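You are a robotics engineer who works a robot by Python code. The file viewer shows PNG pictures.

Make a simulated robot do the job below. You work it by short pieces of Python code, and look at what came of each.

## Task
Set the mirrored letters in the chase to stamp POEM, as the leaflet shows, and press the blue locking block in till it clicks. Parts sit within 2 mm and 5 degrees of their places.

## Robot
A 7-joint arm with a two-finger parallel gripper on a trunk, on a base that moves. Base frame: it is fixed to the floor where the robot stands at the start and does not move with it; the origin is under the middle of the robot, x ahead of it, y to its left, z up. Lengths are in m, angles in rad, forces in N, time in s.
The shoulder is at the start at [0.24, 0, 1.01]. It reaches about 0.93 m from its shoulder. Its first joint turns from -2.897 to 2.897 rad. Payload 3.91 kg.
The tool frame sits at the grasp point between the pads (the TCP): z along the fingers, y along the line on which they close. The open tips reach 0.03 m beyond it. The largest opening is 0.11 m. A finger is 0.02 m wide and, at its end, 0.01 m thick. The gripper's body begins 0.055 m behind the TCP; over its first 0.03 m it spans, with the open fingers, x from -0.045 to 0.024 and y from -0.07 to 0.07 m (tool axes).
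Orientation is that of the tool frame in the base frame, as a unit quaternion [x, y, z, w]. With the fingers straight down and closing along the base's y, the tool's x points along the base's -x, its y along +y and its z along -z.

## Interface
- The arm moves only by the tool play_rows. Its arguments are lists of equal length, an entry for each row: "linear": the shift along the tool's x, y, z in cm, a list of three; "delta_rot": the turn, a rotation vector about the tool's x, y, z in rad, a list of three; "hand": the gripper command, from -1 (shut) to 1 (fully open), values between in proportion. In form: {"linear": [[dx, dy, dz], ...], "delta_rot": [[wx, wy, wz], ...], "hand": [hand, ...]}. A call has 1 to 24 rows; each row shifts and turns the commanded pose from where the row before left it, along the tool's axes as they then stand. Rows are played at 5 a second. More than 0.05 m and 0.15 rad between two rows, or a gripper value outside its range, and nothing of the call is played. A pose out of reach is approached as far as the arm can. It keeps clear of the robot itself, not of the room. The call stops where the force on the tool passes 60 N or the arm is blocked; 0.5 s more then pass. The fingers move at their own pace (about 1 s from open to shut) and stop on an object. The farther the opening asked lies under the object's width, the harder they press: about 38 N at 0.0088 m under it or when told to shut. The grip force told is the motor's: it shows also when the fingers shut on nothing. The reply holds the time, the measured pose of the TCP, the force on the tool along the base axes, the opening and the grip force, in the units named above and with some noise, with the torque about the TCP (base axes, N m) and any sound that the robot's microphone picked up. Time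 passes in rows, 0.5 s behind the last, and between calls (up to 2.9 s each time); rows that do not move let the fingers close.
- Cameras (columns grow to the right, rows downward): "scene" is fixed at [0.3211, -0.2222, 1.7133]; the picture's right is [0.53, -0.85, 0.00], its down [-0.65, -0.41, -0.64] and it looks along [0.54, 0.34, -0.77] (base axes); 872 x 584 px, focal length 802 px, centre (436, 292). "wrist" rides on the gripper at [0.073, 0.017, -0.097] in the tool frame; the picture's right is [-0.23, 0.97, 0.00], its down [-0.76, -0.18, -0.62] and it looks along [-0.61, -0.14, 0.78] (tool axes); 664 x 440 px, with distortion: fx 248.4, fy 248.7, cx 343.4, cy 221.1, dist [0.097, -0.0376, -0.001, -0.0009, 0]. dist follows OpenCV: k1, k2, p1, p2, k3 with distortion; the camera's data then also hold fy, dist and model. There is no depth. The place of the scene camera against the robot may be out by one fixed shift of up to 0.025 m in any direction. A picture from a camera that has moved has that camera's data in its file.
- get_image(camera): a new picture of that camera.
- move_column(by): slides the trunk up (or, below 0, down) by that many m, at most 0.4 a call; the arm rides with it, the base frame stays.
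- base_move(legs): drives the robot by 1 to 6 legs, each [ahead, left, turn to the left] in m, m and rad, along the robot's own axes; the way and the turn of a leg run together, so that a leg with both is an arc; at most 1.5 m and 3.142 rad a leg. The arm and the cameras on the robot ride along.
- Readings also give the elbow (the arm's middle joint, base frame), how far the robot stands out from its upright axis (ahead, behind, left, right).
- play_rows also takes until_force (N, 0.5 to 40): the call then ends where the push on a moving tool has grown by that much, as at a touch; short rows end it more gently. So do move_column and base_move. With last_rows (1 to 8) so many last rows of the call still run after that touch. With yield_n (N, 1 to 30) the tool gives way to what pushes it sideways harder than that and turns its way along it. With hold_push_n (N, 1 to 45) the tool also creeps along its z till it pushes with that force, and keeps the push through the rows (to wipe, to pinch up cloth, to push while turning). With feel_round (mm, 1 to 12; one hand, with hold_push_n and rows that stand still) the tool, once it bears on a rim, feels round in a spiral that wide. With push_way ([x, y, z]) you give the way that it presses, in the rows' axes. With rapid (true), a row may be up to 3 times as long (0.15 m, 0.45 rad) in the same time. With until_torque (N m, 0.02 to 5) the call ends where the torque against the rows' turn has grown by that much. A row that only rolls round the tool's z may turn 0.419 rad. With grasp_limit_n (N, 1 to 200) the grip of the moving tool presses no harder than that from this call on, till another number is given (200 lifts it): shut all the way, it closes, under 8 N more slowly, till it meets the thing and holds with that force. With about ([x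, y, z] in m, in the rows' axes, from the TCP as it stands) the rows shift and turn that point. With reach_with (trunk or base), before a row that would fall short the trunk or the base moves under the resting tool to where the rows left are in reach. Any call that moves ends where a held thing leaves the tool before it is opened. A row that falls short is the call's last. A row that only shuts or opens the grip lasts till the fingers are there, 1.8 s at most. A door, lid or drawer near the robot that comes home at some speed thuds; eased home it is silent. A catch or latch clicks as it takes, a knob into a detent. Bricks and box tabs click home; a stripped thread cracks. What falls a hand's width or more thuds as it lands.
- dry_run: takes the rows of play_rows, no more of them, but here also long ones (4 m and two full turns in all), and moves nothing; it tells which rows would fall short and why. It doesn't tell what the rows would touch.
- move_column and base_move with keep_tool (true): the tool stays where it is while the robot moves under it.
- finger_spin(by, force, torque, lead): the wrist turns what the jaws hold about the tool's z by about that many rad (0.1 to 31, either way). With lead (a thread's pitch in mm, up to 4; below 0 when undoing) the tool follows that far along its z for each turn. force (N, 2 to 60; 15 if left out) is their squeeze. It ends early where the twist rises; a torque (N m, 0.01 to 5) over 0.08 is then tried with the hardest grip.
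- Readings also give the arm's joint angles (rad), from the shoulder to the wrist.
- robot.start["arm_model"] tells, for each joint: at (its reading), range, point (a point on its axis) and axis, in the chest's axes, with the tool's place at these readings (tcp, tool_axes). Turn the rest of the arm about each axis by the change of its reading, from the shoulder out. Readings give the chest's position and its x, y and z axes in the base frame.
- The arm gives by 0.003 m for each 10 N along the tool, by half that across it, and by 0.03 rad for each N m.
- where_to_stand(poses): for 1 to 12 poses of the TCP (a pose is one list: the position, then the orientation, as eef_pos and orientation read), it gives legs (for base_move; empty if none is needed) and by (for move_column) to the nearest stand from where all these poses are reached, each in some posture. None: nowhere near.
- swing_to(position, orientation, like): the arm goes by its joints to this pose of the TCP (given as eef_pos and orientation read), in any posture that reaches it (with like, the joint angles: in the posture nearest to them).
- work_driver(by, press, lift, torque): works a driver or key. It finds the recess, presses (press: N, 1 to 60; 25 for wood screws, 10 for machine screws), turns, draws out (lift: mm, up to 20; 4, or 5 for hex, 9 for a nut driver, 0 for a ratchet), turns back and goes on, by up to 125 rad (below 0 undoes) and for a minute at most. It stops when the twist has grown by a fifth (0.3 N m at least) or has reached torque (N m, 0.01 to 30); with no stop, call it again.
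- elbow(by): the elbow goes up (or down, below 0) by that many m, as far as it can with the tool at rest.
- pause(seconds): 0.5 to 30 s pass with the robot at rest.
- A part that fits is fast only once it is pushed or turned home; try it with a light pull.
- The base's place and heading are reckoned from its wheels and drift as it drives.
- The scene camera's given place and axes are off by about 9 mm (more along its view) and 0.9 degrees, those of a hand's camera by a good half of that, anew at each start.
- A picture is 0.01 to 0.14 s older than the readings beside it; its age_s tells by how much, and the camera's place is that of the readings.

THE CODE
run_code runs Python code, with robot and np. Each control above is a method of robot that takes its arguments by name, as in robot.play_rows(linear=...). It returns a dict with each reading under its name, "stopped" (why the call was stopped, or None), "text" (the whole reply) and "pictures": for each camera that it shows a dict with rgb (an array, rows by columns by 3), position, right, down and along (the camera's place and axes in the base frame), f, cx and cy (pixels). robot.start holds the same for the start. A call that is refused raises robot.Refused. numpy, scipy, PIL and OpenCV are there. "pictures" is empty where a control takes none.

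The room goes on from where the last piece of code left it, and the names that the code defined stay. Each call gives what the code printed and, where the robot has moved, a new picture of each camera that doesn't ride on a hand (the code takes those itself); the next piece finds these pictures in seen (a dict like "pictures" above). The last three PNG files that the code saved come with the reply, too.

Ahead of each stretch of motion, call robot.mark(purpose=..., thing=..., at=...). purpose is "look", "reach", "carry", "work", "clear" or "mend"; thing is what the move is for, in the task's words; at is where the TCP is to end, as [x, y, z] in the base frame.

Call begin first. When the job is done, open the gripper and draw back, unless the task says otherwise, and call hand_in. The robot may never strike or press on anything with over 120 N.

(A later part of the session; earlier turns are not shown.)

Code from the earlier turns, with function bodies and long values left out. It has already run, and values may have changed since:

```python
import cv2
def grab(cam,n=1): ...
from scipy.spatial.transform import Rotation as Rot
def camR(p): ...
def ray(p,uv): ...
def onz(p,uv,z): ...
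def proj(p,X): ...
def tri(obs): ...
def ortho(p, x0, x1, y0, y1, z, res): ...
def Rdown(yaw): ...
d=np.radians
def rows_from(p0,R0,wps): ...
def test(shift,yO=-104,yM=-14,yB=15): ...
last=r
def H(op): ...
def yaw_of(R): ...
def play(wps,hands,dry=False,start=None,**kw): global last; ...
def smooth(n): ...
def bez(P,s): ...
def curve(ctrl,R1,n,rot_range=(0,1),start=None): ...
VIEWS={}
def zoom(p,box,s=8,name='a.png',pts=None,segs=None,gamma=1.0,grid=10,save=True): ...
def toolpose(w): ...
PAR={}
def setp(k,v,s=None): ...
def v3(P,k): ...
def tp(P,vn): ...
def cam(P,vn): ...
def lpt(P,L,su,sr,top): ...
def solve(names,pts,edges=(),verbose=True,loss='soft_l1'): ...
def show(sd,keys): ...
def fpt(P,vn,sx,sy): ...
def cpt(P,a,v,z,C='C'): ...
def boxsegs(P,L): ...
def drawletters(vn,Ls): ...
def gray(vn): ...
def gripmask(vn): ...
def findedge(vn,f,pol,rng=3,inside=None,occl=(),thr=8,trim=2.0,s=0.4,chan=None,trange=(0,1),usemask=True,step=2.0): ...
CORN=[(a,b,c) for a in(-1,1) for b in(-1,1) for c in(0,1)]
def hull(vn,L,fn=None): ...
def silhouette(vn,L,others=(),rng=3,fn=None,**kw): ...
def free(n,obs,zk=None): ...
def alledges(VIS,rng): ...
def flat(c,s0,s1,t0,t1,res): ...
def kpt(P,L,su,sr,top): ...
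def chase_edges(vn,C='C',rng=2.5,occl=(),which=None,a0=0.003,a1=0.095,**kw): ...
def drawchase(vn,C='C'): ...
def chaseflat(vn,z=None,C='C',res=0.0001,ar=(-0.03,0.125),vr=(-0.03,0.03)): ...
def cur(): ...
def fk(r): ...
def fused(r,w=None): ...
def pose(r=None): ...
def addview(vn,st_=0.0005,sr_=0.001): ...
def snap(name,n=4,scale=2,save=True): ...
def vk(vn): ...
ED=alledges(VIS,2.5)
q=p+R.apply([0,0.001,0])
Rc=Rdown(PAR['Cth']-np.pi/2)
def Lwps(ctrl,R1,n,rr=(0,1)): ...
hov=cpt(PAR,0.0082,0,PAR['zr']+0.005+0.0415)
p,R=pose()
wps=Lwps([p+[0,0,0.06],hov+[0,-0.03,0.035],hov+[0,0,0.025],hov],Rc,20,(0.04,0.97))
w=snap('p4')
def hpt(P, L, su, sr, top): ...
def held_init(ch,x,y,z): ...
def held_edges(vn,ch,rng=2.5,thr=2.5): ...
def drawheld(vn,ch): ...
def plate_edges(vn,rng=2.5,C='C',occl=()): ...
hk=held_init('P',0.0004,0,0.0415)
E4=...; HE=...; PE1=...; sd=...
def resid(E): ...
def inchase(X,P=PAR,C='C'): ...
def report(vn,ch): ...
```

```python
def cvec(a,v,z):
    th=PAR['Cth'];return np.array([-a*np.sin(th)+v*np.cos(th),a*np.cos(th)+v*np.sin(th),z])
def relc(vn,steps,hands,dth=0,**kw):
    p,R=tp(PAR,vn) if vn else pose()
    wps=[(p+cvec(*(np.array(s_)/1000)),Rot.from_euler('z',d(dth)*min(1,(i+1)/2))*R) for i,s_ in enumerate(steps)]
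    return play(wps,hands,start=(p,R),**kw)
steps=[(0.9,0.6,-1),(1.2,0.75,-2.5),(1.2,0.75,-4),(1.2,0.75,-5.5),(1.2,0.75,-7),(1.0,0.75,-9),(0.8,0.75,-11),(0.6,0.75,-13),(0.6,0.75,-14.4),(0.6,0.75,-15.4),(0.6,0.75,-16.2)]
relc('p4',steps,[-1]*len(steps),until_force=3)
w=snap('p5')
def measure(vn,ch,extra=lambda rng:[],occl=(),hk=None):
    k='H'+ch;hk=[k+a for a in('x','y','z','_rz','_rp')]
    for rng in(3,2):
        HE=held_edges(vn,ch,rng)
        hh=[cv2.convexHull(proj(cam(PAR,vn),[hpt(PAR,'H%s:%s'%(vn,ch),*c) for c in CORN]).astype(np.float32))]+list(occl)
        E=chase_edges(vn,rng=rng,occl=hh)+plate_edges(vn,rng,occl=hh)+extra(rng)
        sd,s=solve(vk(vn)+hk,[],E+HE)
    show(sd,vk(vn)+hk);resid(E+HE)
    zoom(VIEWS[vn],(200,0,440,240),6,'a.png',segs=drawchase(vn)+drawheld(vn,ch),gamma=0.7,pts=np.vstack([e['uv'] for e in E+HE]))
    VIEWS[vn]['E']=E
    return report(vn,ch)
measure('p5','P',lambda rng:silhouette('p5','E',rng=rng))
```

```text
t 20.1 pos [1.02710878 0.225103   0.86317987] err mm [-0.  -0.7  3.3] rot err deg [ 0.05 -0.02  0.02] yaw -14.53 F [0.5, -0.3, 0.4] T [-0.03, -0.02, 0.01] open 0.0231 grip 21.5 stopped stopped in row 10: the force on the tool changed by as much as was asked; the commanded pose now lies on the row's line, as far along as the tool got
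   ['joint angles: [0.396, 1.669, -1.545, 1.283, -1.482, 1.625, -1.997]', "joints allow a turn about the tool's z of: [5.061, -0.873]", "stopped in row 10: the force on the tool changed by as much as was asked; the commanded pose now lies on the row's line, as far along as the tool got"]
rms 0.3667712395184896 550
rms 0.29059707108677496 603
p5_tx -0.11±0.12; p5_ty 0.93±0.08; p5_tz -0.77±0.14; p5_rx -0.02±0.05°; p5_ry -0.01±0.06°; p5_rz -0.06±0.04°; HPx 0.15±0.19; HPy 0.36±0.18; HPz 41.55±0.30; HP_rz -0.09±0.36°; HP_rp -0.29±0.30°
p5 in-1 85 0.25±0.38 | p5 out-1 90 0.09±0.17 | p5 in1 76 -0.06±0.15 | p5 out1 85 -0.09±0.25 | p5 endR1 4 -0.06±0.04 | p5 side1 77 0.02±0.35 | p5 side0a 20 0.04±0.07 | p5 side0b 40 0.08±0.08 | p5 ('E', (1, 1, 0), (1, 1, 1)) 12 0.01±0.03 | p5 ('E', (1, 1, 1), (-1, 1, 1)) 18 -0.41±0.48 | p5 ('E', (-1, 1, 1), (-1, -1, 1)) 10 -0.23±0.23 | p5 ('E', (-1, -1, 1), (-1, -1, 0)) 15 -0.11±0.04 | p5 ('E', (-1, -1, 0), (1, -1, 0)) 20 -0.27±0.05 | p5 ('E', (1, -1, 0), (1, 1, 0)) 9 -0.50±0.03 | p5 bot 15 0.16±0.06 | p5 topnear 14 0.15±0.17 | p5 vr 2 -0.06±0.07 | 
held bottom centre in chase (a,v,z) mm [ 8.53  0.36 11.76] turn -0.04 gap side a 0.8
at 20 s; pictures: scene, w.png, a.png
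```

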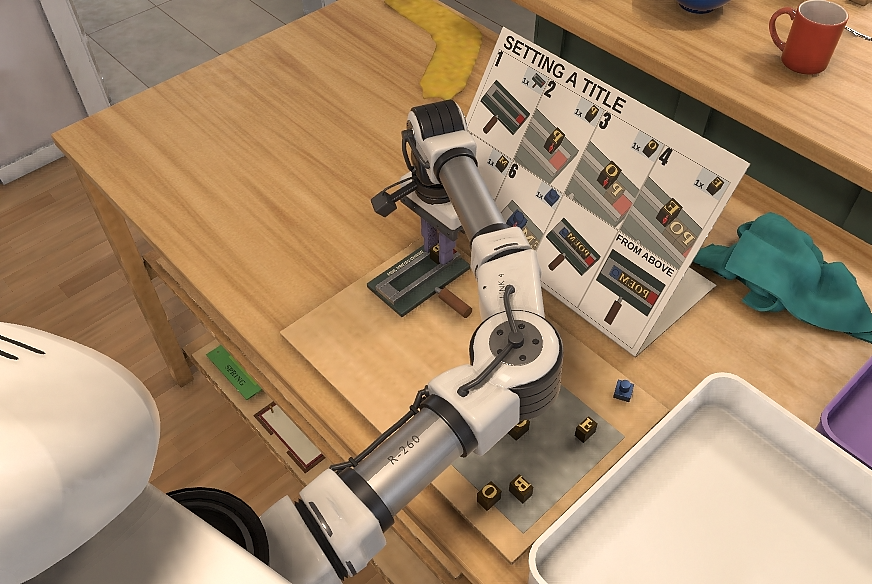

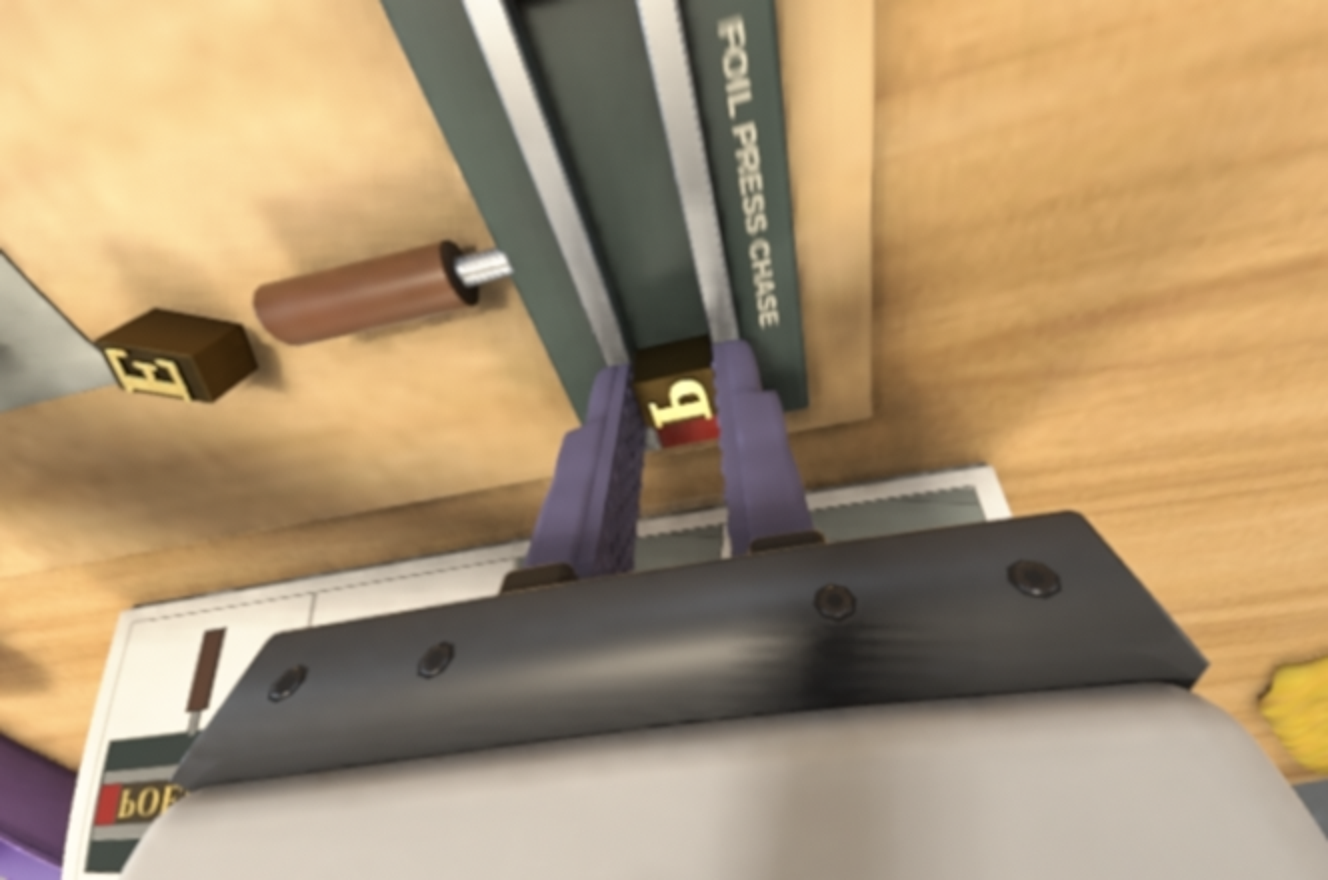

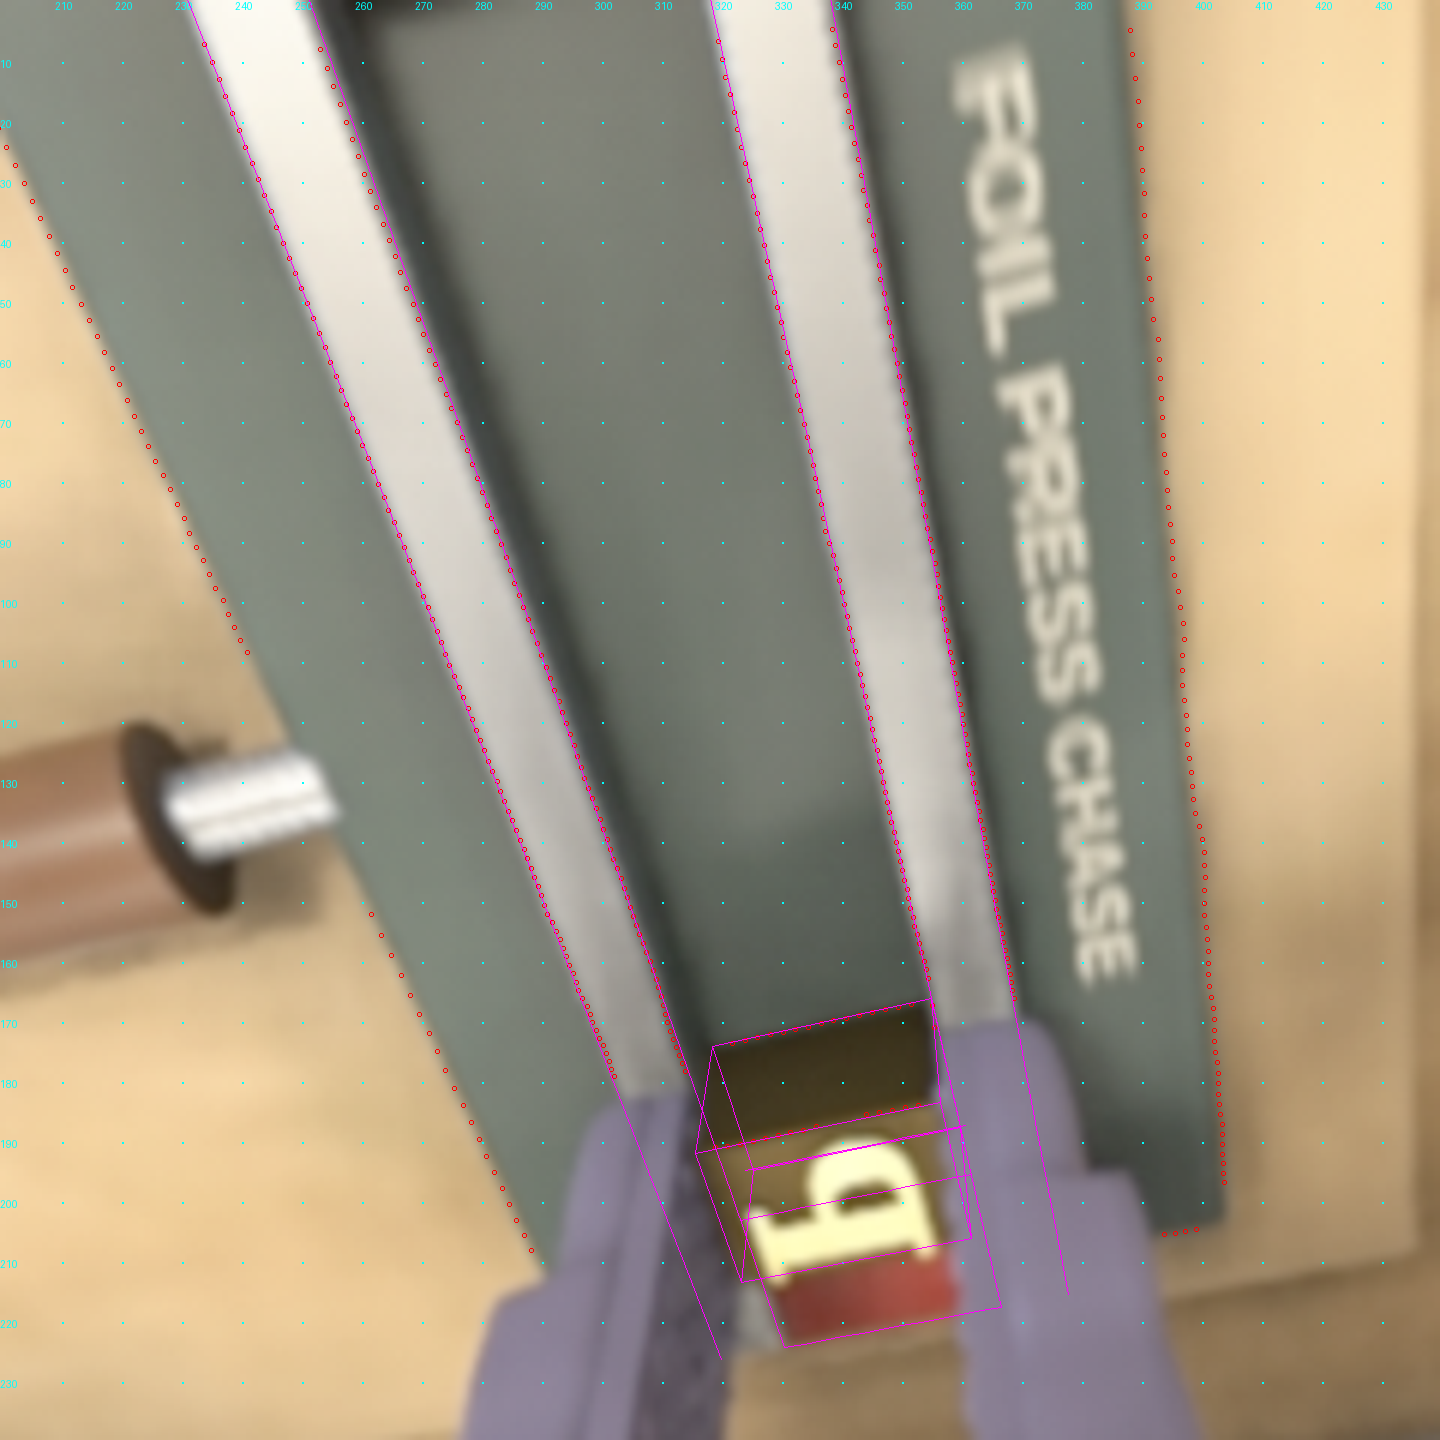

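```python
PAR['zf']=0.0118
p,R=pose()
up1=p+cvec(0.012,-0.002,0.035)
robot.mark(purpose='clear',thing='letter P',at=[float(x) for x in up1])
wps=[(p,R)]+curve([p+[0,0,0.02],p+[0,0,0.028],up1],R,5)
play(wps,[H(0.036)]*6)
w=snap('p6')
# placed letters live in the chase frame
def qpt(P,L,su,sr,top):
    ch=L[1:];b,h=(P['Kb'],P['Kh']) if ch=='K' else (P['b'],P['h'])
    t=P[L+'th'];da=-sr*P[ch+'w']/2;dv=su*b/2
    return cpt(P,P[L+'a']+da*np.cos(t)+dv*np.sin(t),P[L+'v']+dv*np.cos(t)-da*np.sin(t),P['zf']+top*h)
def placed_init(ch,a,v=0):
    L='q'+ch;setp(L+'a',a,0.002);setp(L+'v',v,0.0006);setp(L+'th',0,d(1.5));return [L+'a',L+'v',L+'th']
def drawplaced(vn,chs):
    c=cam(PAR,vn);return [proj(c,[qpt(PAR,'q'+ch,*a),qpt(PAR,'q'+ch,*b)]) for ch in chs for a,b in boxsegs(PAR,ch)]
qk=placed_init('P',0.0085)
zoom(w,(280,120,400,240),10,'a.png',segs=drawchase('p6')+drawplaced('p6','P'),gamma=0.7)
```

```text
t 22.1 pos [1.01480924 0.2262401  0.89833467] err mm [-0.2  0.1  0.2] rot err deg [ 0.01 -0.03 -0.07] yaw -14.61 F [0.0, -0.1, 0.1] T [0.0, 0.0, 0.0] open 0.0362 grip 0.1 stopped None
   ['joint angles: [0.415, 1.716, -1.508, 1.323, -1.443, 1.667, -1.967]', "joints allow a turn about the tool's z of: [5.061, -1.047]"]
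at 22 s; pictures: scene, w.png, a.png
```

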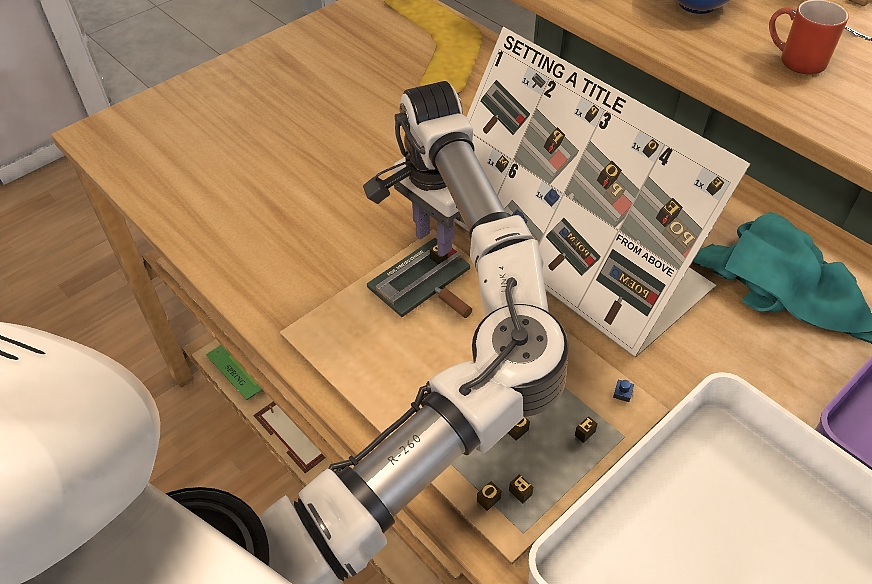

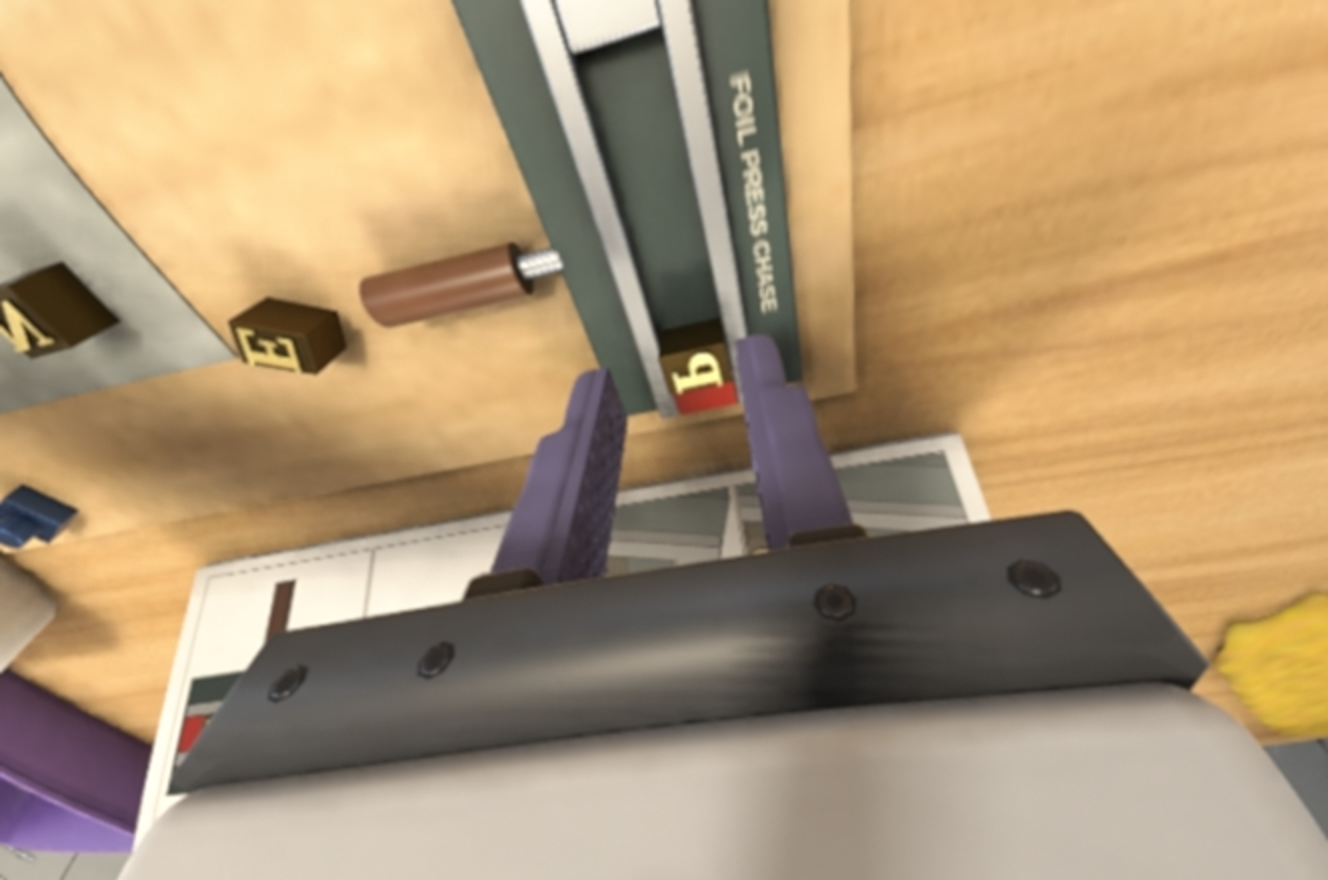

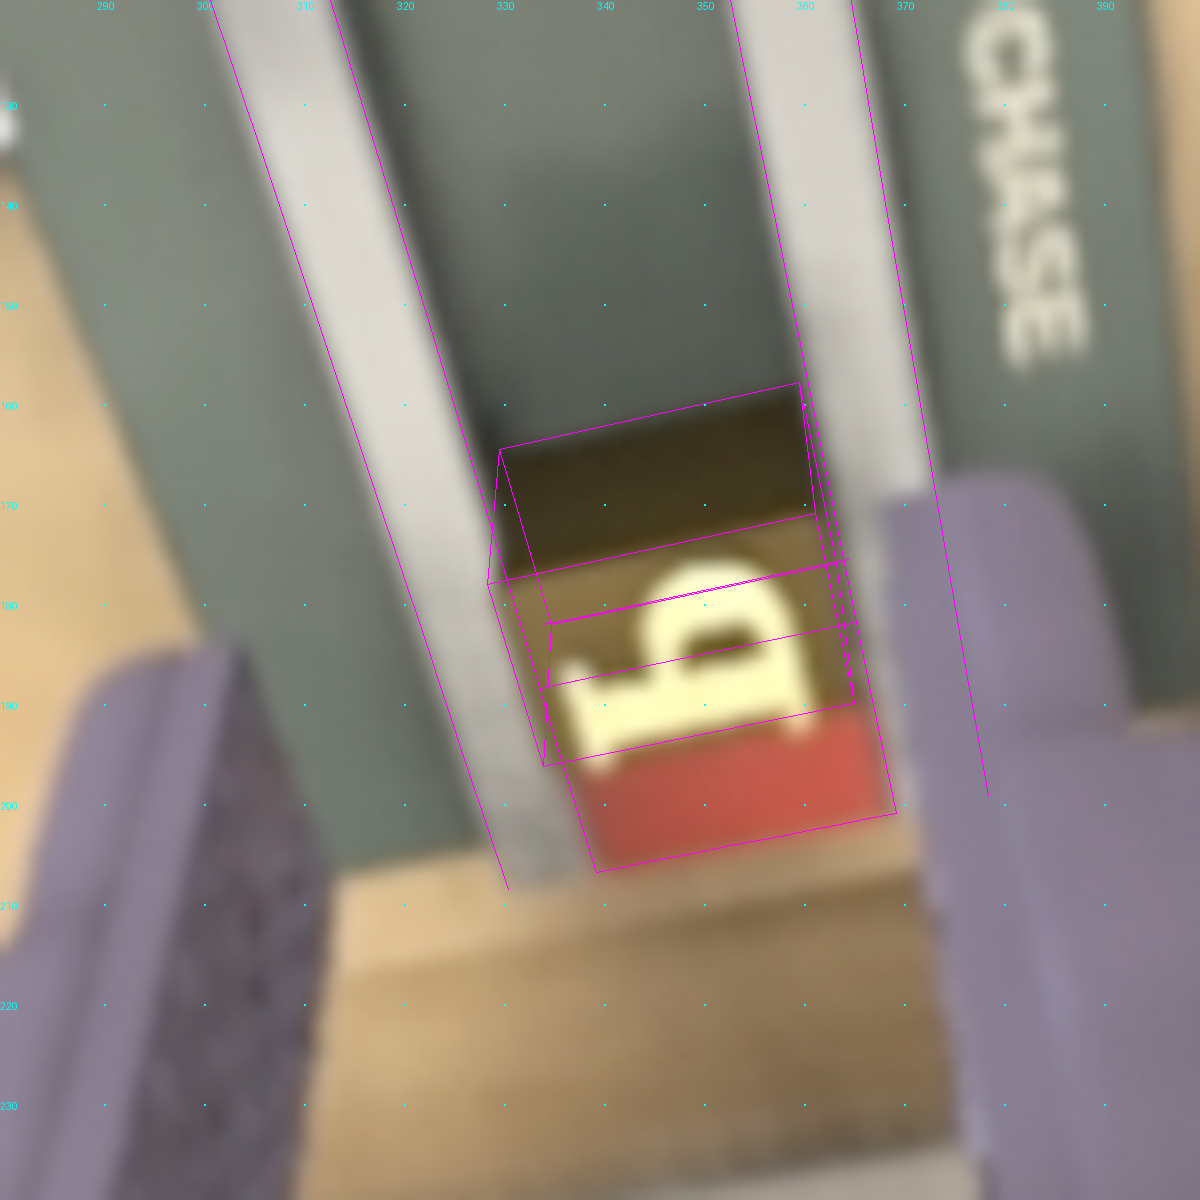

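```python
def placed_edges(vn,ch,rng=2.5,bot=True,thr=2.5,sides=True):
    L='q'+ch;E=[];ctr=np.mean([qpt(PAR,L,*c) for c in CORN],0)
    def add(tag,a,b,pol,inside=ctr,**kw):
        e=findedge(vn,lambda P:(qpt(P,L,*a),qpt(P,L,*b)),pol,rng,inside,thr=thr,**kw)
        if e: e['tag']=ch+tag;E.append(e)
    if bot:
        add('bot',(-1,-1,0),(1,-1,0),1,trim=3.5)
        add('topnear',(-1,-1,1),(1,-1,1),1,inside=qpt(PAR,L,0,-1,0),trim=3.5)
    if sides:
        add('sl',(-1,-1,1),(-1,1,1),1);add('sr',(1,-1,1),(1,1,1),1)
    return E
for rng in(3,2):
    E6=chase_edges('p6',rng=rng,occl=[hull('p6','qP',qpt)],which=['in-1','in1','out-1','out1','gi'])+plate_edges('p6',rng)+silhouette('p6','E',rng=rng)+silhouette('p6','N',rng=rng)
    Q6=placed_edges('p6','P',rng)
    sd,s=solve(vk('p6')+qk,[],E6+Q6)
show(sd,vk('p6')+qk);resid(E6+Q6);VIEWS['p6']['E']=E6
print('P spans',(PAR['qPa']-PAR['Pw']/2)*1000,(PAR['qPa']+PAR['Pw']/2)*1000)
Rg=Rdown(PAR['Oth']-np.pi/2);GZ=PAR['zb']+0.0415
tgt=np.array([PAR['Ox'],PAR['Oy'],GZ+0.0013])+Rg.apply([0.003,0,0])
hov=tgt+[0,0,0.030]
p,R=pose()
wps=Lwps([p+[-0.06,-0.04,0.02],hov+[0.02,0.03,0.035],hov],Rg,19,(0,0.97))
hands=[H(0.036)]*4+[H(0.032)]*15
r=play(wps,hands,dry=True)
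if 'every row' in r['text']:
    robot.mark(purpose='reach',thing='letter O',at=[float(x) for x in tgt])
    play(wps,hands);w=snap('o1');print(last['elbow'],last['chest position'])
    zoom(w,(250,110,430,250),8,'a.png',segs=drawletters('o1','OB'),gamma=0.7)
```

```text
rms 0.7076449360666884 598
rms 0.4672009208749423 594
p6_tx 0.10±0.09; p6_ty -0.16±0.07; p6_tz -1.01±0.16; p6_rx -0.01±0.05°; p6_ry 0.02±0.05°; p6_rz -0.07±0.02°; qPa 8.66±0.14; qPv 0.64±0.21; qPth -0.16±0.79°
p6 in-1 65 0.10±0.13 | p6 out-1 107 0.02±0.10 | p6 in1 62 -0.05±0.10 | p6 out1 78 0.05±0.15 | p6 gi 19 0.01±0.14 | p6 endR0 5 -0.18±0.05 | p6 side1 58 -0.11±0.30 | p6 side0a 11 -0.05±0.04 | p6 side0b 36 0.13±0.09 | p6 ('E', (1, 1, 0), (1, 1, 1)) 8 0.24±0.03 | p6 ('E', (1, 1, 1), (-1, 1, 1)) 14 -0.24±0.39 | p6 ('E', (-1, 1, 1), (-1, -1, 1)) 8 0.10±0.12 | p6 ('E', (-1, -1, 1), (-1, -1, 0)) 9 -0.25±0.02 | p6 ('E', (-1, -1, 0), (1, -1, 0)) 15 -0.32±0.06 | p6 ('E', (1, -1, 0), (1, 1, 0)) 7 -0.28±0.09 | p6 ('N', (1, -1, 0), (1, -1, 1)) 12 0.05±0.05 | p6 ('N', (1, -1, 1), (1, 1, 1)) 7 -0.06±0.04 | p6 ('N', (1, 1, 1), (-1, 1, 1)) 3 -0.51±0.53 | p6 ('N', (-1, 1, 1), (-1, 1, 0)) 4 0.64±0.25 | p6 ('N', (-1, 1, 0), (-1, -1, 0)) 7 -0.07±0.17 | p6 ('N', (-1, -1, 0), (1, -1, 0)) 18 -0.03±0.19 | p6 Pbot 11 0.20±0.06 | p6 Ptopnear 9 0.20±0.17 | p6 Psl 7 -0.81±0.04 | p6 Psr 5 -1.27±0.20 | 
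P spans 0.9376050441064019 16.391580023140715
max step cm 3.94 rad 0.13
dry: every row is in reach
t 26.1 pos [ 0.73387754 -0.02883997  0.88183   ] err mm [-1.8  1.3 -0.1] rot err deg [ 0.18 -0.03  0.08] yaw -104.06 F [0.1, -0.2, 1.0] T [0.01, 0.01, 0.02] open 0.0322 grip 0.0 stopped None
   ['joint angles: [1.553, 1.752, -1.388, 2.391, -1.312, 1.559, -0.471]', "joints allow a turn about the tool's z of: [1.745, -2.618]"]
[0.4723, -0.2795, 1.0822] [0.3306, 0.0733, 1.0107]
at 26 s; pictures: scene, w.png, a.png
```

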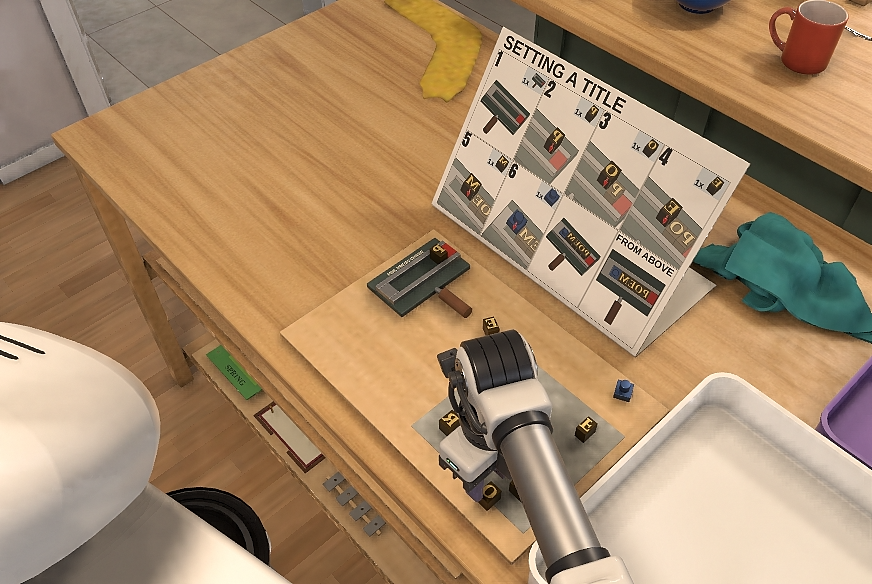

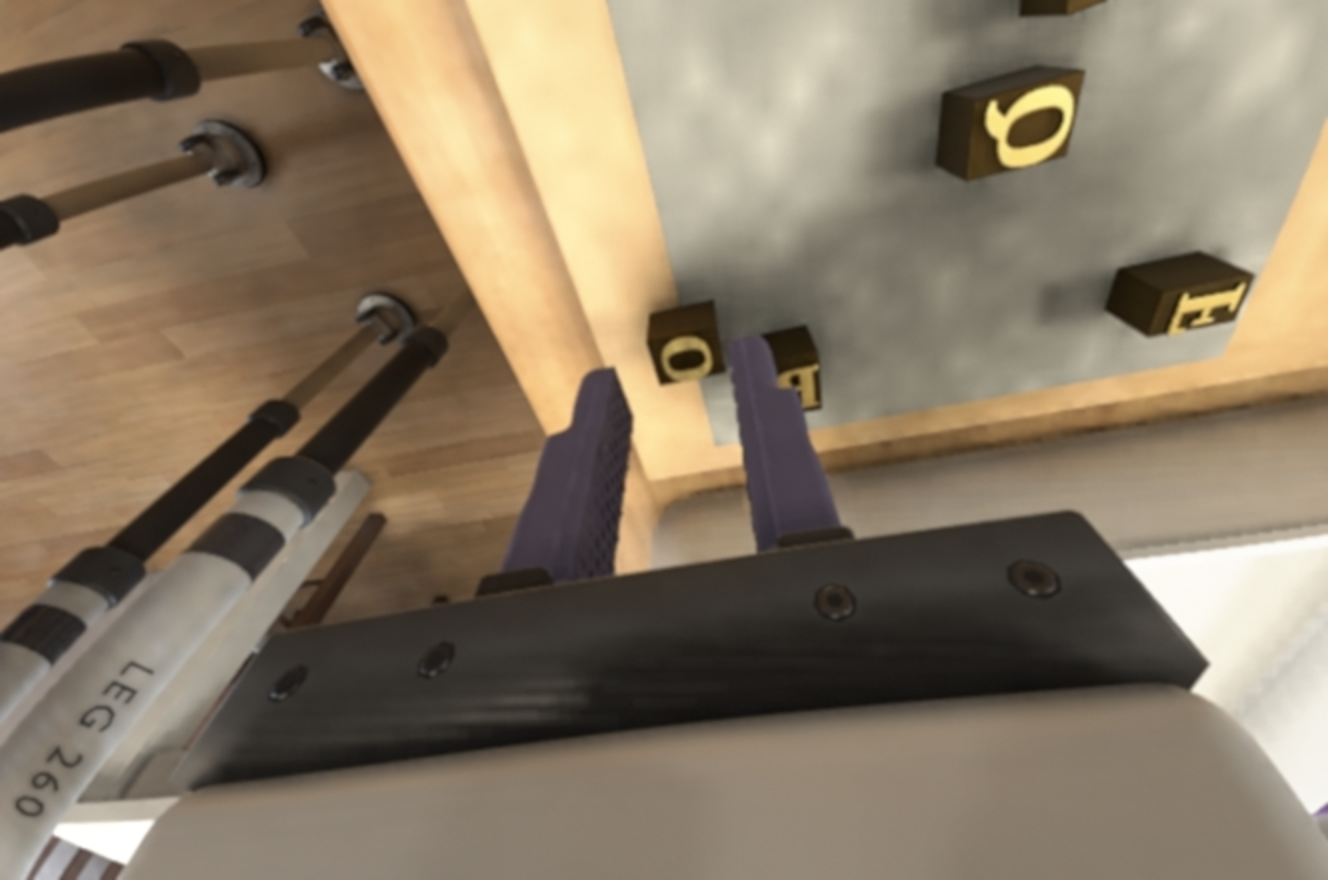

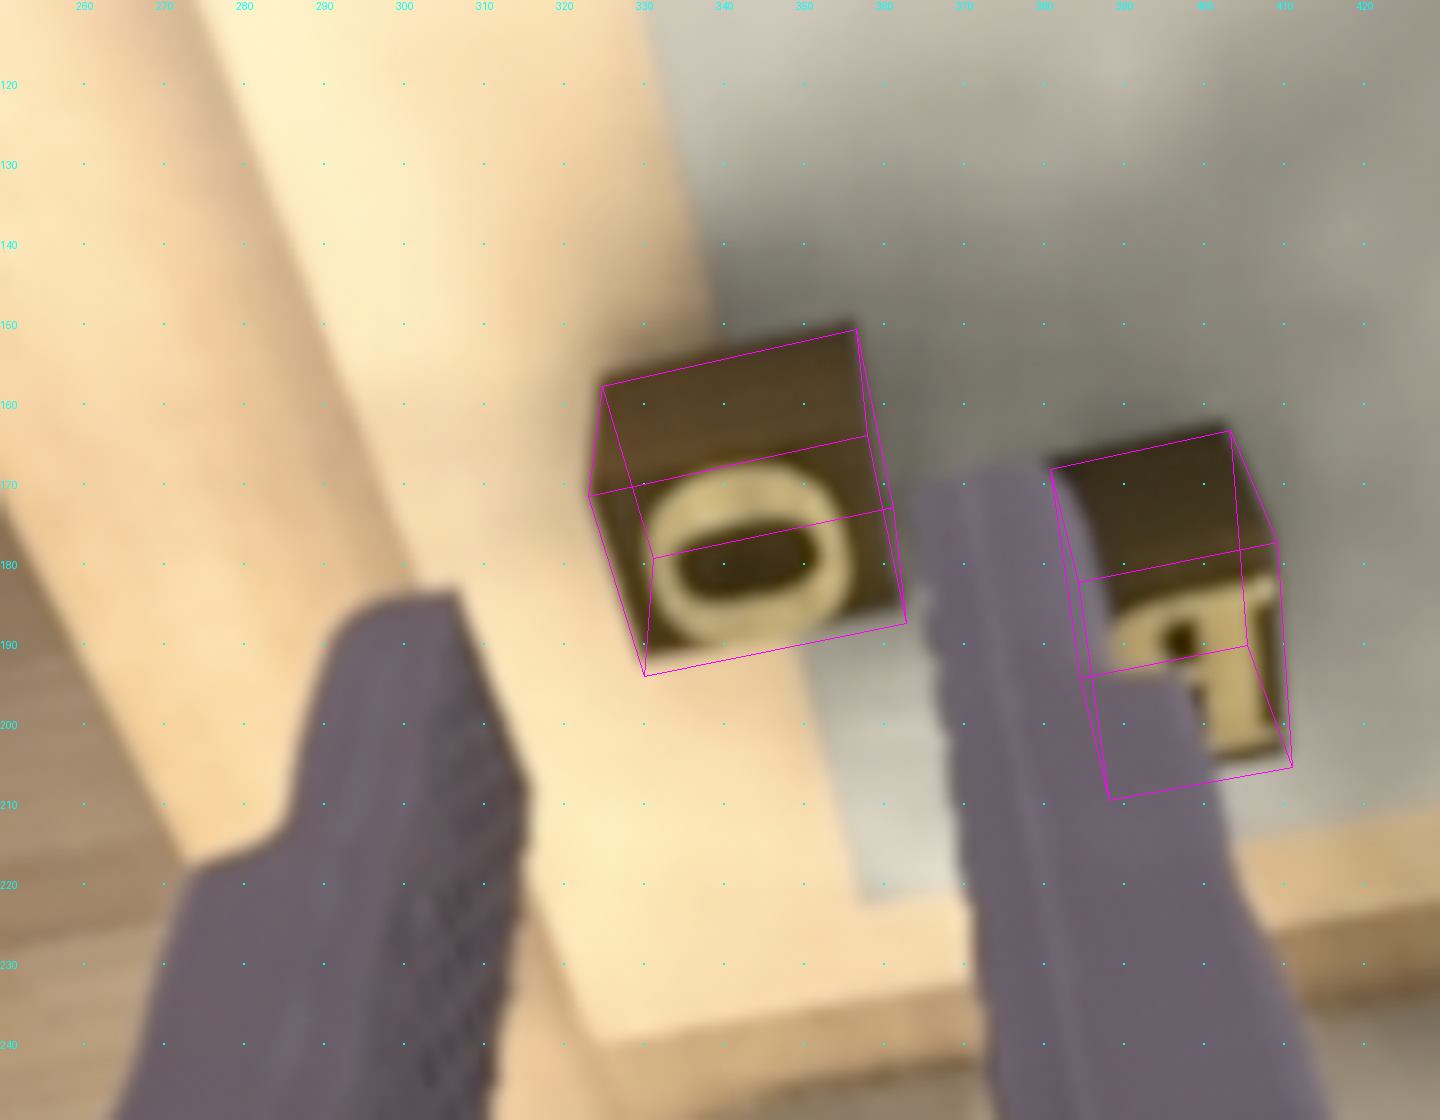

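```python
for L in 'OB': setp(L+'dz',0.0013,0.0004)
ok=[L+k for L in 'OB' for k in('x','y','th','w','dz')]+[L+k for L in 'QF' for k in('x','y','th','w','dz')]
for rng in(3,2):
    Eo=[e for L in 'OBQF' for e in silhouette('o1',L,'OBQF',rng,thr=5)]
    Eold=[e for e in ED if e['tag'][0] in 'OBQF']
    sd,s=solve(vk('o1')+ok,[('o1',lambda P:np.array([P['snrx'],P['snry'],P['zb']+P['zs']]),(357,222.8),1.5)],Eo+Eold)
show(sd,vk('o1')+ok);resid(Eo);VIEWS['o1']['E']=Eo
p,R=tp(PAR,'o1')
for L in 'OB': print(L,[(R.inv().apply(lpt(PAR,L,a,b,1)-p)*1000).round(1).tolist() for a in(-1,1) for b in(-1,1)])
print('O bottom in tool',R.inv().apply(lpt(PAR,'O',0,0,0)-p)*1000,np.degrees(PAR['Oth'])-90-yaw_of(R))
zoom(VIEWS['o1'],(300,0,640,230),4,'a.png',segs=drawletters('o1','OBQFM'),gamma=0.7,pts=np.vstack([e['uv'] for e in Eo]))
# finger outline in the tool frame (on the plane x=+0.01)
cT=dict(cam(PAR,'o1'))
for uv in [(306.7,182.8),(296,184.5),(291,189),(285.5,212),(273,218.5),(364,170),(375,167),(382,170),(388,194),(396.5,194)]:
    r_=R.inv().apply(ray(cT,uv)[0]);o=R.inv().apply(cT['position']-p);print(uv,((o+r_*(0.0098-o[0])/r_[0])*1000).round(1))
```

```text
rms 0.7273099718775081 436
rms 0.7225794732365426 443
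o1_tx 0.37±0.13; o1_ty -0.58±0.17; o1_tz -0.32±0.25; o1_rx -0.10±0.09°; o1_ry -0.04±0.06°; o1_rz -0.03±0.05°; Ox 735.31±0.13; Oy -32.91±0.12; Oth -15.25±0.53°; Ow 17.86±0.17; Odz 1.33±0.23; Bx 764.02±0.14; By -61.01±0.12; Bth -104.33±0.61°; Bw 16.52±0.25; Bdz 1.12±0.23; Qx 837.47±0.07; Qy -15.93±0.10; Qth -14.41±0.32°; Qw 17.79±0.10; Qdz 1.56±0.14; Fx 879.95±0.09; Fy -90.91±0.12; Fth 165.45±0.47°; Fw 14.66±0.12; Fdz 1.15±0.15
o1 ('O', (1, 1, 1), (-1, 1, 1)) 13 -0.13±0.52 | o1 ('O', (-1, 1, 1), (-1, -1, 1)) 9 0.23±0.14 | o1 ('O', (-1, -1, 1), (-1, -1, 0)) 4 0.14±0.06 | o1 ('O', (-1, -1, 0), (1, -1, 0)) 14 -0.07±0.13 | o1 ('O', (1, -1, 0), (1, 1, 0)) 9 0.31±0.27 | o1 ('O', (1, 1, 0), (1, 1, 1)) 5 0.13±0.39 | o1 ('B', (1, -1, 1), (1, 1, 1)) 3 -0.10±0.04 | o1 ('B', (-1, 1, 0), (-1, -1, 0)) 8 -0.15±0.02 | o1 ('B', (-1, -1, 0), (-1, -1, 1)) 5 0.15±0.08 | o1 ('B', (-1, -1, 1), (1, -1, 1)) 12 -0.24±0.49 | o1 ('Q', (1, -1, 1), (1, 1, 1)) 20 -0.41±0.34 | o1 ('Q', (1, 1, 1), (-1, 1, 1)) 18 -0.35±0.48 | o1 ('Q', (-1, 1, 1), (-1, 1, 0)) 6 0.05±0.06 | o1 ('Q', (-1, 1, 0), (-1, -1, 0)) 16 -0.38±0.10 | o1 ('Q', (-1, -1, 0), (1, -1, 0)) 22 -0.16±0.11 | o1 ('Q', (1, -1, 0), (1, -1, 1)) 10 0.08±0.07 | o1 ('F', (-1, 1, 1), (-1, -1, 1)) 10 -0.10±0.12 | o1 ('F', (-1, -1, 1), (1, -1, 1)) 18 0.14±0.61 | o1 ('F', (1, -1, 1), (1, -1, 0)) 10 -0.04±0.04 | o1 ('F', (1, -1, 0), (1, 1, 0)) 8 -0.23±0.07 | o1 ('F', (1, 1, 0), (-1, 1, 0)) 18 -0.09±0.05 | o1 ('F', (-1, 1, 0), (-1, 1, 1)) 13 -0.11±0.07 | 
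O [[6.0, -9.6, 50.2], [-11.9, -10.0, 50.2], [5.5, 13.7, 50.2], [-12.4, 13.3, 50.2]]
B [[-11.9, 44.8, 50.5], [-11.8, 28.3, 50.4], [-35.2, 44.7, 50.4], [-35.1, 28.2, 50.4]]
O bottom in tool [-3.2442994   1.81378105 71.08034427] -1.1552083513372793
(306.7, 182.8) [  9.8 -16.8  29.5]
(296, 184.5) [  9.8 -23.4  30.2]
(291, 189) [  9.8 -25.9  26. ]
(285.5, 212) [  9.8 -25.    3.5]
(273, 218.5) [  9.8 -30.8  -0.1]
(364, 170) [ 9.8 17.3 30.3]
(375, 167) [ 9.8 23.6 31. ]
(382, 170) [ 9.8 27.  25.9]
(388, 194) [ 9.8 26.9  1.7]
(396.5, 194) [ 9.8 30.6  0.3]
at 26 s; pictures: a.png
```

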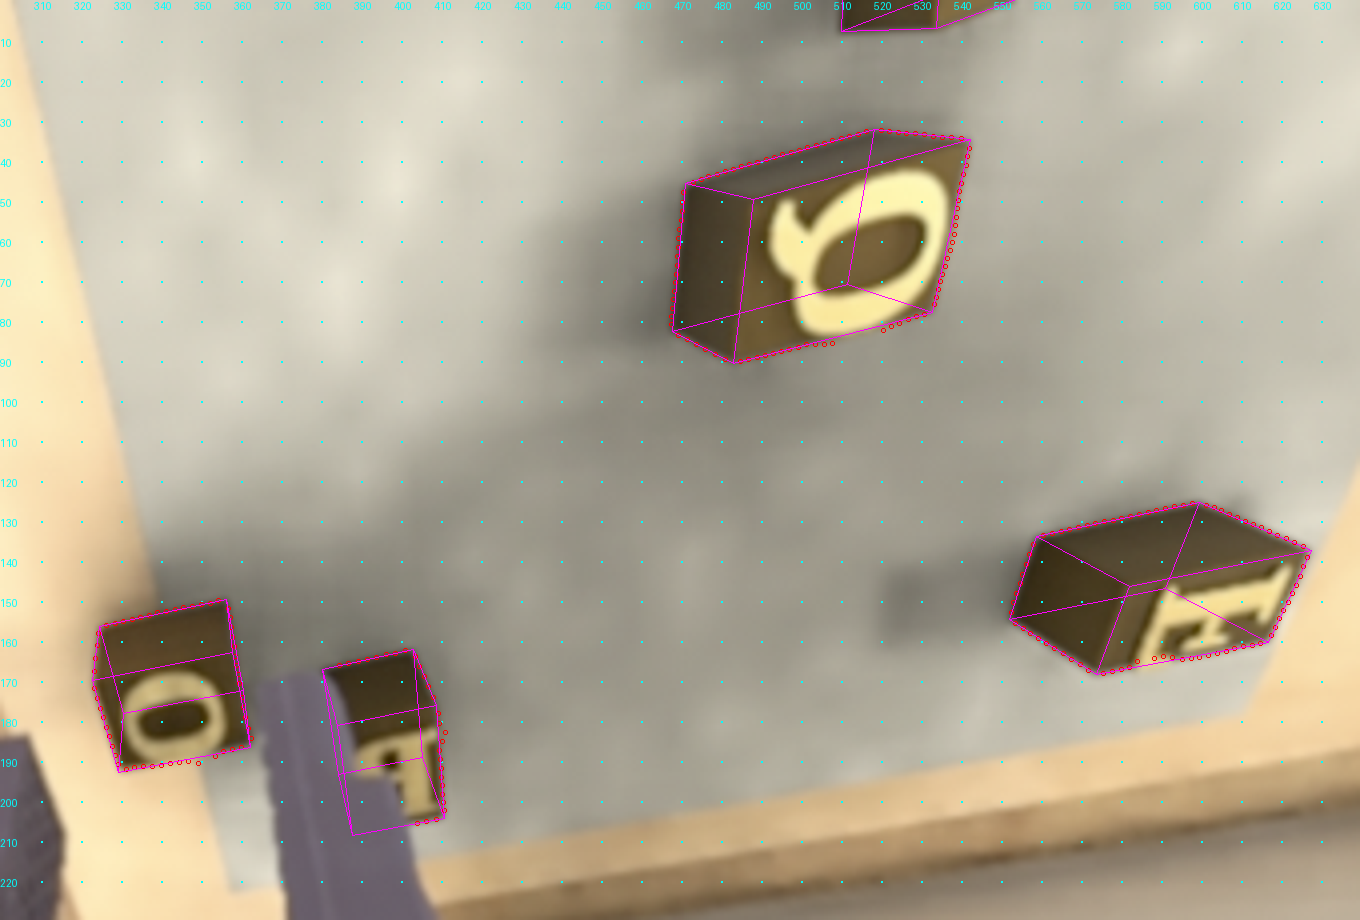

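```python
def pick(vn,L,xoff,op,zb_tool=0.0415,n=6,fn=None):
    p,R=tp(PAR,vn);fn=fn or lpt
    Rg=Rdown(PAR[L+'th']-np.pi/2)
    tgt=fn(PAR,L,0,0,0)-Rg.apply([xoff,0.00035,zb_tool])
    wps=curve([tgt+[0,0,0.026],tgt+[0,0,0.018],tgt],Rg,n,(0,0.6),start=(p,R))
    return tgt,Rg,wps,(p,R)
tgt,Rg,wps,s0=pick('o1','O',-0.003,0.032)
robot.mark(purpose='reach',thing='letter O',at=[float(x) for x in tgt])
play(wps,[H(0.032)]*len(wps),start=s0,until_force=8)
w=snap('o2',save=False)
for rng in(3,2):
    Eo2=[e for L in 'OQF' for e in silhouette('o2',L,'OBQF',rng,thr=4)]
    sd,s=solve(vk('o2'),[],Eo2)
p,R=tp(PAR,'o2');loc=R.inv().apply(lpt(PAR,'O',0,0,0)-p);print('O bottom in tool',loc*1000,np.degrees(PAR['Oth'])-90-yaw_of(R))
assert last['stopped'] is None and abs(loc[1])<0.002 and 0.0405<loc[2]<0.0432 and abs(loc[0]+0.003)<0.001
q=p+R.apply([0,loc[1]-0.00035,0])
play([(q,R)]*2,[H(0.028),-1],start=(p,R))
assert 0.021<last['opening']<0.025
hk=held_init('O',loc[0],0.00035,loc[2])
place=cpt(PAR,0.0256-loc[0],-0.00035,PAR['zf']+loc[2])
hov=place+cvec(0.0035,0,PAR['zr']-PAR['zf']+0.005)
p,R=pose();Rc=Rdown(PAR['Cth']-np.pi/2)
wps=Lwps([p+[0,0,0.085],hov+cvec(0.07,-0.04,0.04),hov+cvec(0.01,0,0.03),hov],Rc,22,(0.03,0.93))
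print(np.array([x[0] for x in wps]).round(3))
r=play(wps,[-1]*len(wps),dry=True)
```

```text
t 28.1 pos [ 0.7362286  -0.02857254  0.85187222] err mm [ 0.5  1.4 -0.1] rot err deg [ 0.02  0.03 -0.29] yaw -105.53 F [0.1, -0.3, -0.5] T [0.01, -0.01, 0.0] open 0.0322 grip 0.1 stopped None
   ['joint angles: [1.541, 1.726, -1.477, 2.402, -1.396, 1.518, -0.436]', "joints allow a turn about the tool's z of: [2.618, -2.618]"]
rms 0.8762478207172711 241
rms 0.7706366559366229 265
O bottom in tool [-3.25298255 -0.12439091 40.84404932] 0.29916965581693944
t 29.1 pos [ 0.73622982 -0.02856981  0.85185343] err mm [0.4 1.1 0.6] rot err deg [0.12 0.03 0.01] yaw -105.54 F [-1.0, -0.5, -0.3] T [0.01, 0.02, 0.03] open 0.0234 grip 21.4 stopped None
   ['joint angles: [1.541, 1.726, -1.477, 2.402, -1.396, 1.518, -0.436]', "joints allow a turn about the tool's z of: [2.618, -2.618]"]
max step cm 4.1 rad 0.123
[[ 0.736 -0.029  0.854]
 [ 0.737 -0.028  0.859]
 [ 0.739 -0.025  0.867]
 [ 0.743 -0.02   0.876]
 [ 0.752 -0.009  0.886]
 [ 0.766  0.007  0.895]
 [ 0.784  0.029  0.902]
 [ 0.807  0.055  0.907]
 [ 0.833  0.084  0.911]
 [ 0.861  0.114  0.912]
 [ 0.888  0.143  0.911]
 [ 0.915  0.169  0.909]
 [ 0.938  0.19   0.906]
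 [ 0.958  0.206  0.902]
 [ 0.973  0.218  0.898]
 [ 0.985  0.225  0.893]
 [ 0.993  0.229  0.888]
 [ 0.998  0.231  0.884]
 [ 1.001  0.232  0.88 ]
 [ 1.003  0.232  0.878]
 [ 1.003  0.232  0.876]
 [ 1.004  0.232  0.875]]
dry: every row is in reach
at 29 s; pictures: scene
```

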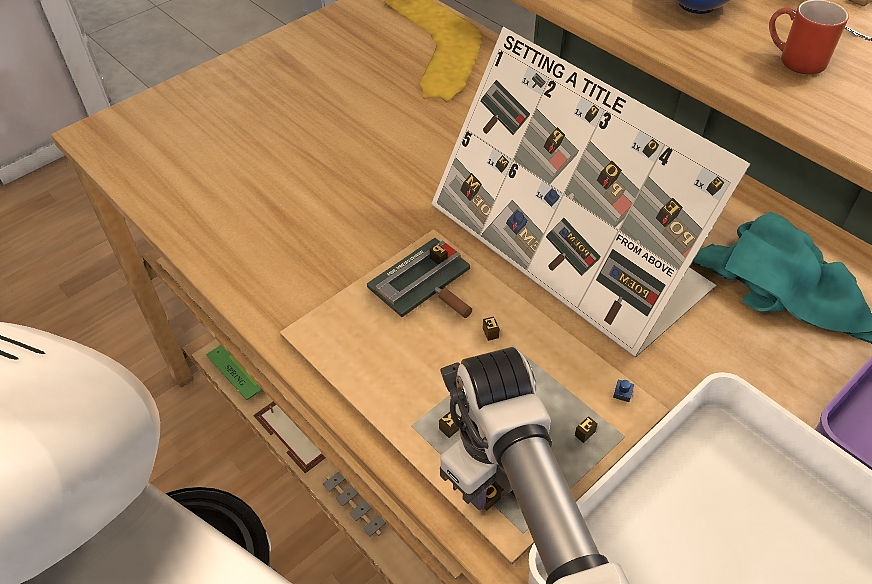

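```python
robot.mark(purpose='carry',thing='letter O',at=[float(x) for x in place])
play(wps,[-1]*len(wps));w=snap('o3')
addview('o3',0.001,0.001)
c,dth=measure('o3','O',lambda rng:silhouette('o3','E',rng=rng)+silhouette('o3','N',rng=rng),occl=[hull('o3','qP',qpt)])
```

```text
t 33.7 pos [1.00356422 0.23105152 0.87398331] err mm [-0.  -0.6 -1. ] rot err deg [0.06 0.32 0.3 ] yaw -14.17 F [-1.1, -0.1, -1.8] T [-0.01, -0.03, 0.0] open 0.0234 grip 21.9 stopped None
   ['joint angles: [0.431, 1.695, -1.539, 1.386, -1.449, 1.627, -1.934]', "joints allow a turn about the tool's z of: [5.061, -1.047]"]
rms 0.4457193394089398 516
rms 0.3119016106472204 515
o3_tx -0.39±0.07; o3_ty 0.44±0.06; o3_tz 0.05±0.15; o3_rx -0.01±0.04°; o3_ry -0.00±0.05°; o3_rz -0.08±0.02°; HOx -3.17±0.19; HOy 0.39±0.15; HOz 40.91±0.30; HO_rz -0.02±0.35°; HO_rp -0.28±0.29°
o3 in-1 46 0.07±0.15 | o3 out-1 77 0.04±0.22 | o3 in1 47 -0.10±0.10 | o3 out1 67 0.01±0.22 | o3 gi 21 0.01±0.12 | o3 endR1 2 0.08±0.07 | o3 endR0 2 -0.16±0.11 | o3 side1 59 -0.13±0.35 | o3 side0a 7 -0.08±0.04 | o3 side0b 36 0.08±0.11 | o3 ('E', (1, 1, 0), (1, 1, 1)) 9 0.14±0.05 | o3 ('E', (1, 1, 1), (-1, 1, 1)) 14 -0.31±0.67 | o3 ('E', (-1, 1, 1), (-1, -1, 1)) 7 -0.17±0.52 | o3 ('E', (-1, -1, 1), (-1, -1, 0)) 11 -0.15±0.04 | o3 ('E', (-1, -1, 0), (1, -1, 0)) 17 -0.21±0.06 | o3 ('E', (1, -1, 0), (1, 1, 0)) 7 -0.32±0.08 | o3 ('N', (1, -1, 0), (1, -1, 1)) 14 0.00±0.09 | o3 ('N', (1, -1, 1), (1, 1, 1)) 5 -0.17±0.07 | o3 ('N', (-1, 1, 0), (-1, -1, 0)) 4 0.07±0.06 | o3 ('N', (-1, -1, 0), (1, -1, 0)) 19 -0.05±0.19 | o3 bot 15 0.16±0.10 | o3 topnear 13 0.16±0.15 | o3 vl 5 0.00±0.16 | 
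held bottom centre in chase (a,v,z) mm [29.77 -0.27 24.  ] turn 0.23 gap side a 20.84
at 34 s; pictures: scene, w.png, a.png
```

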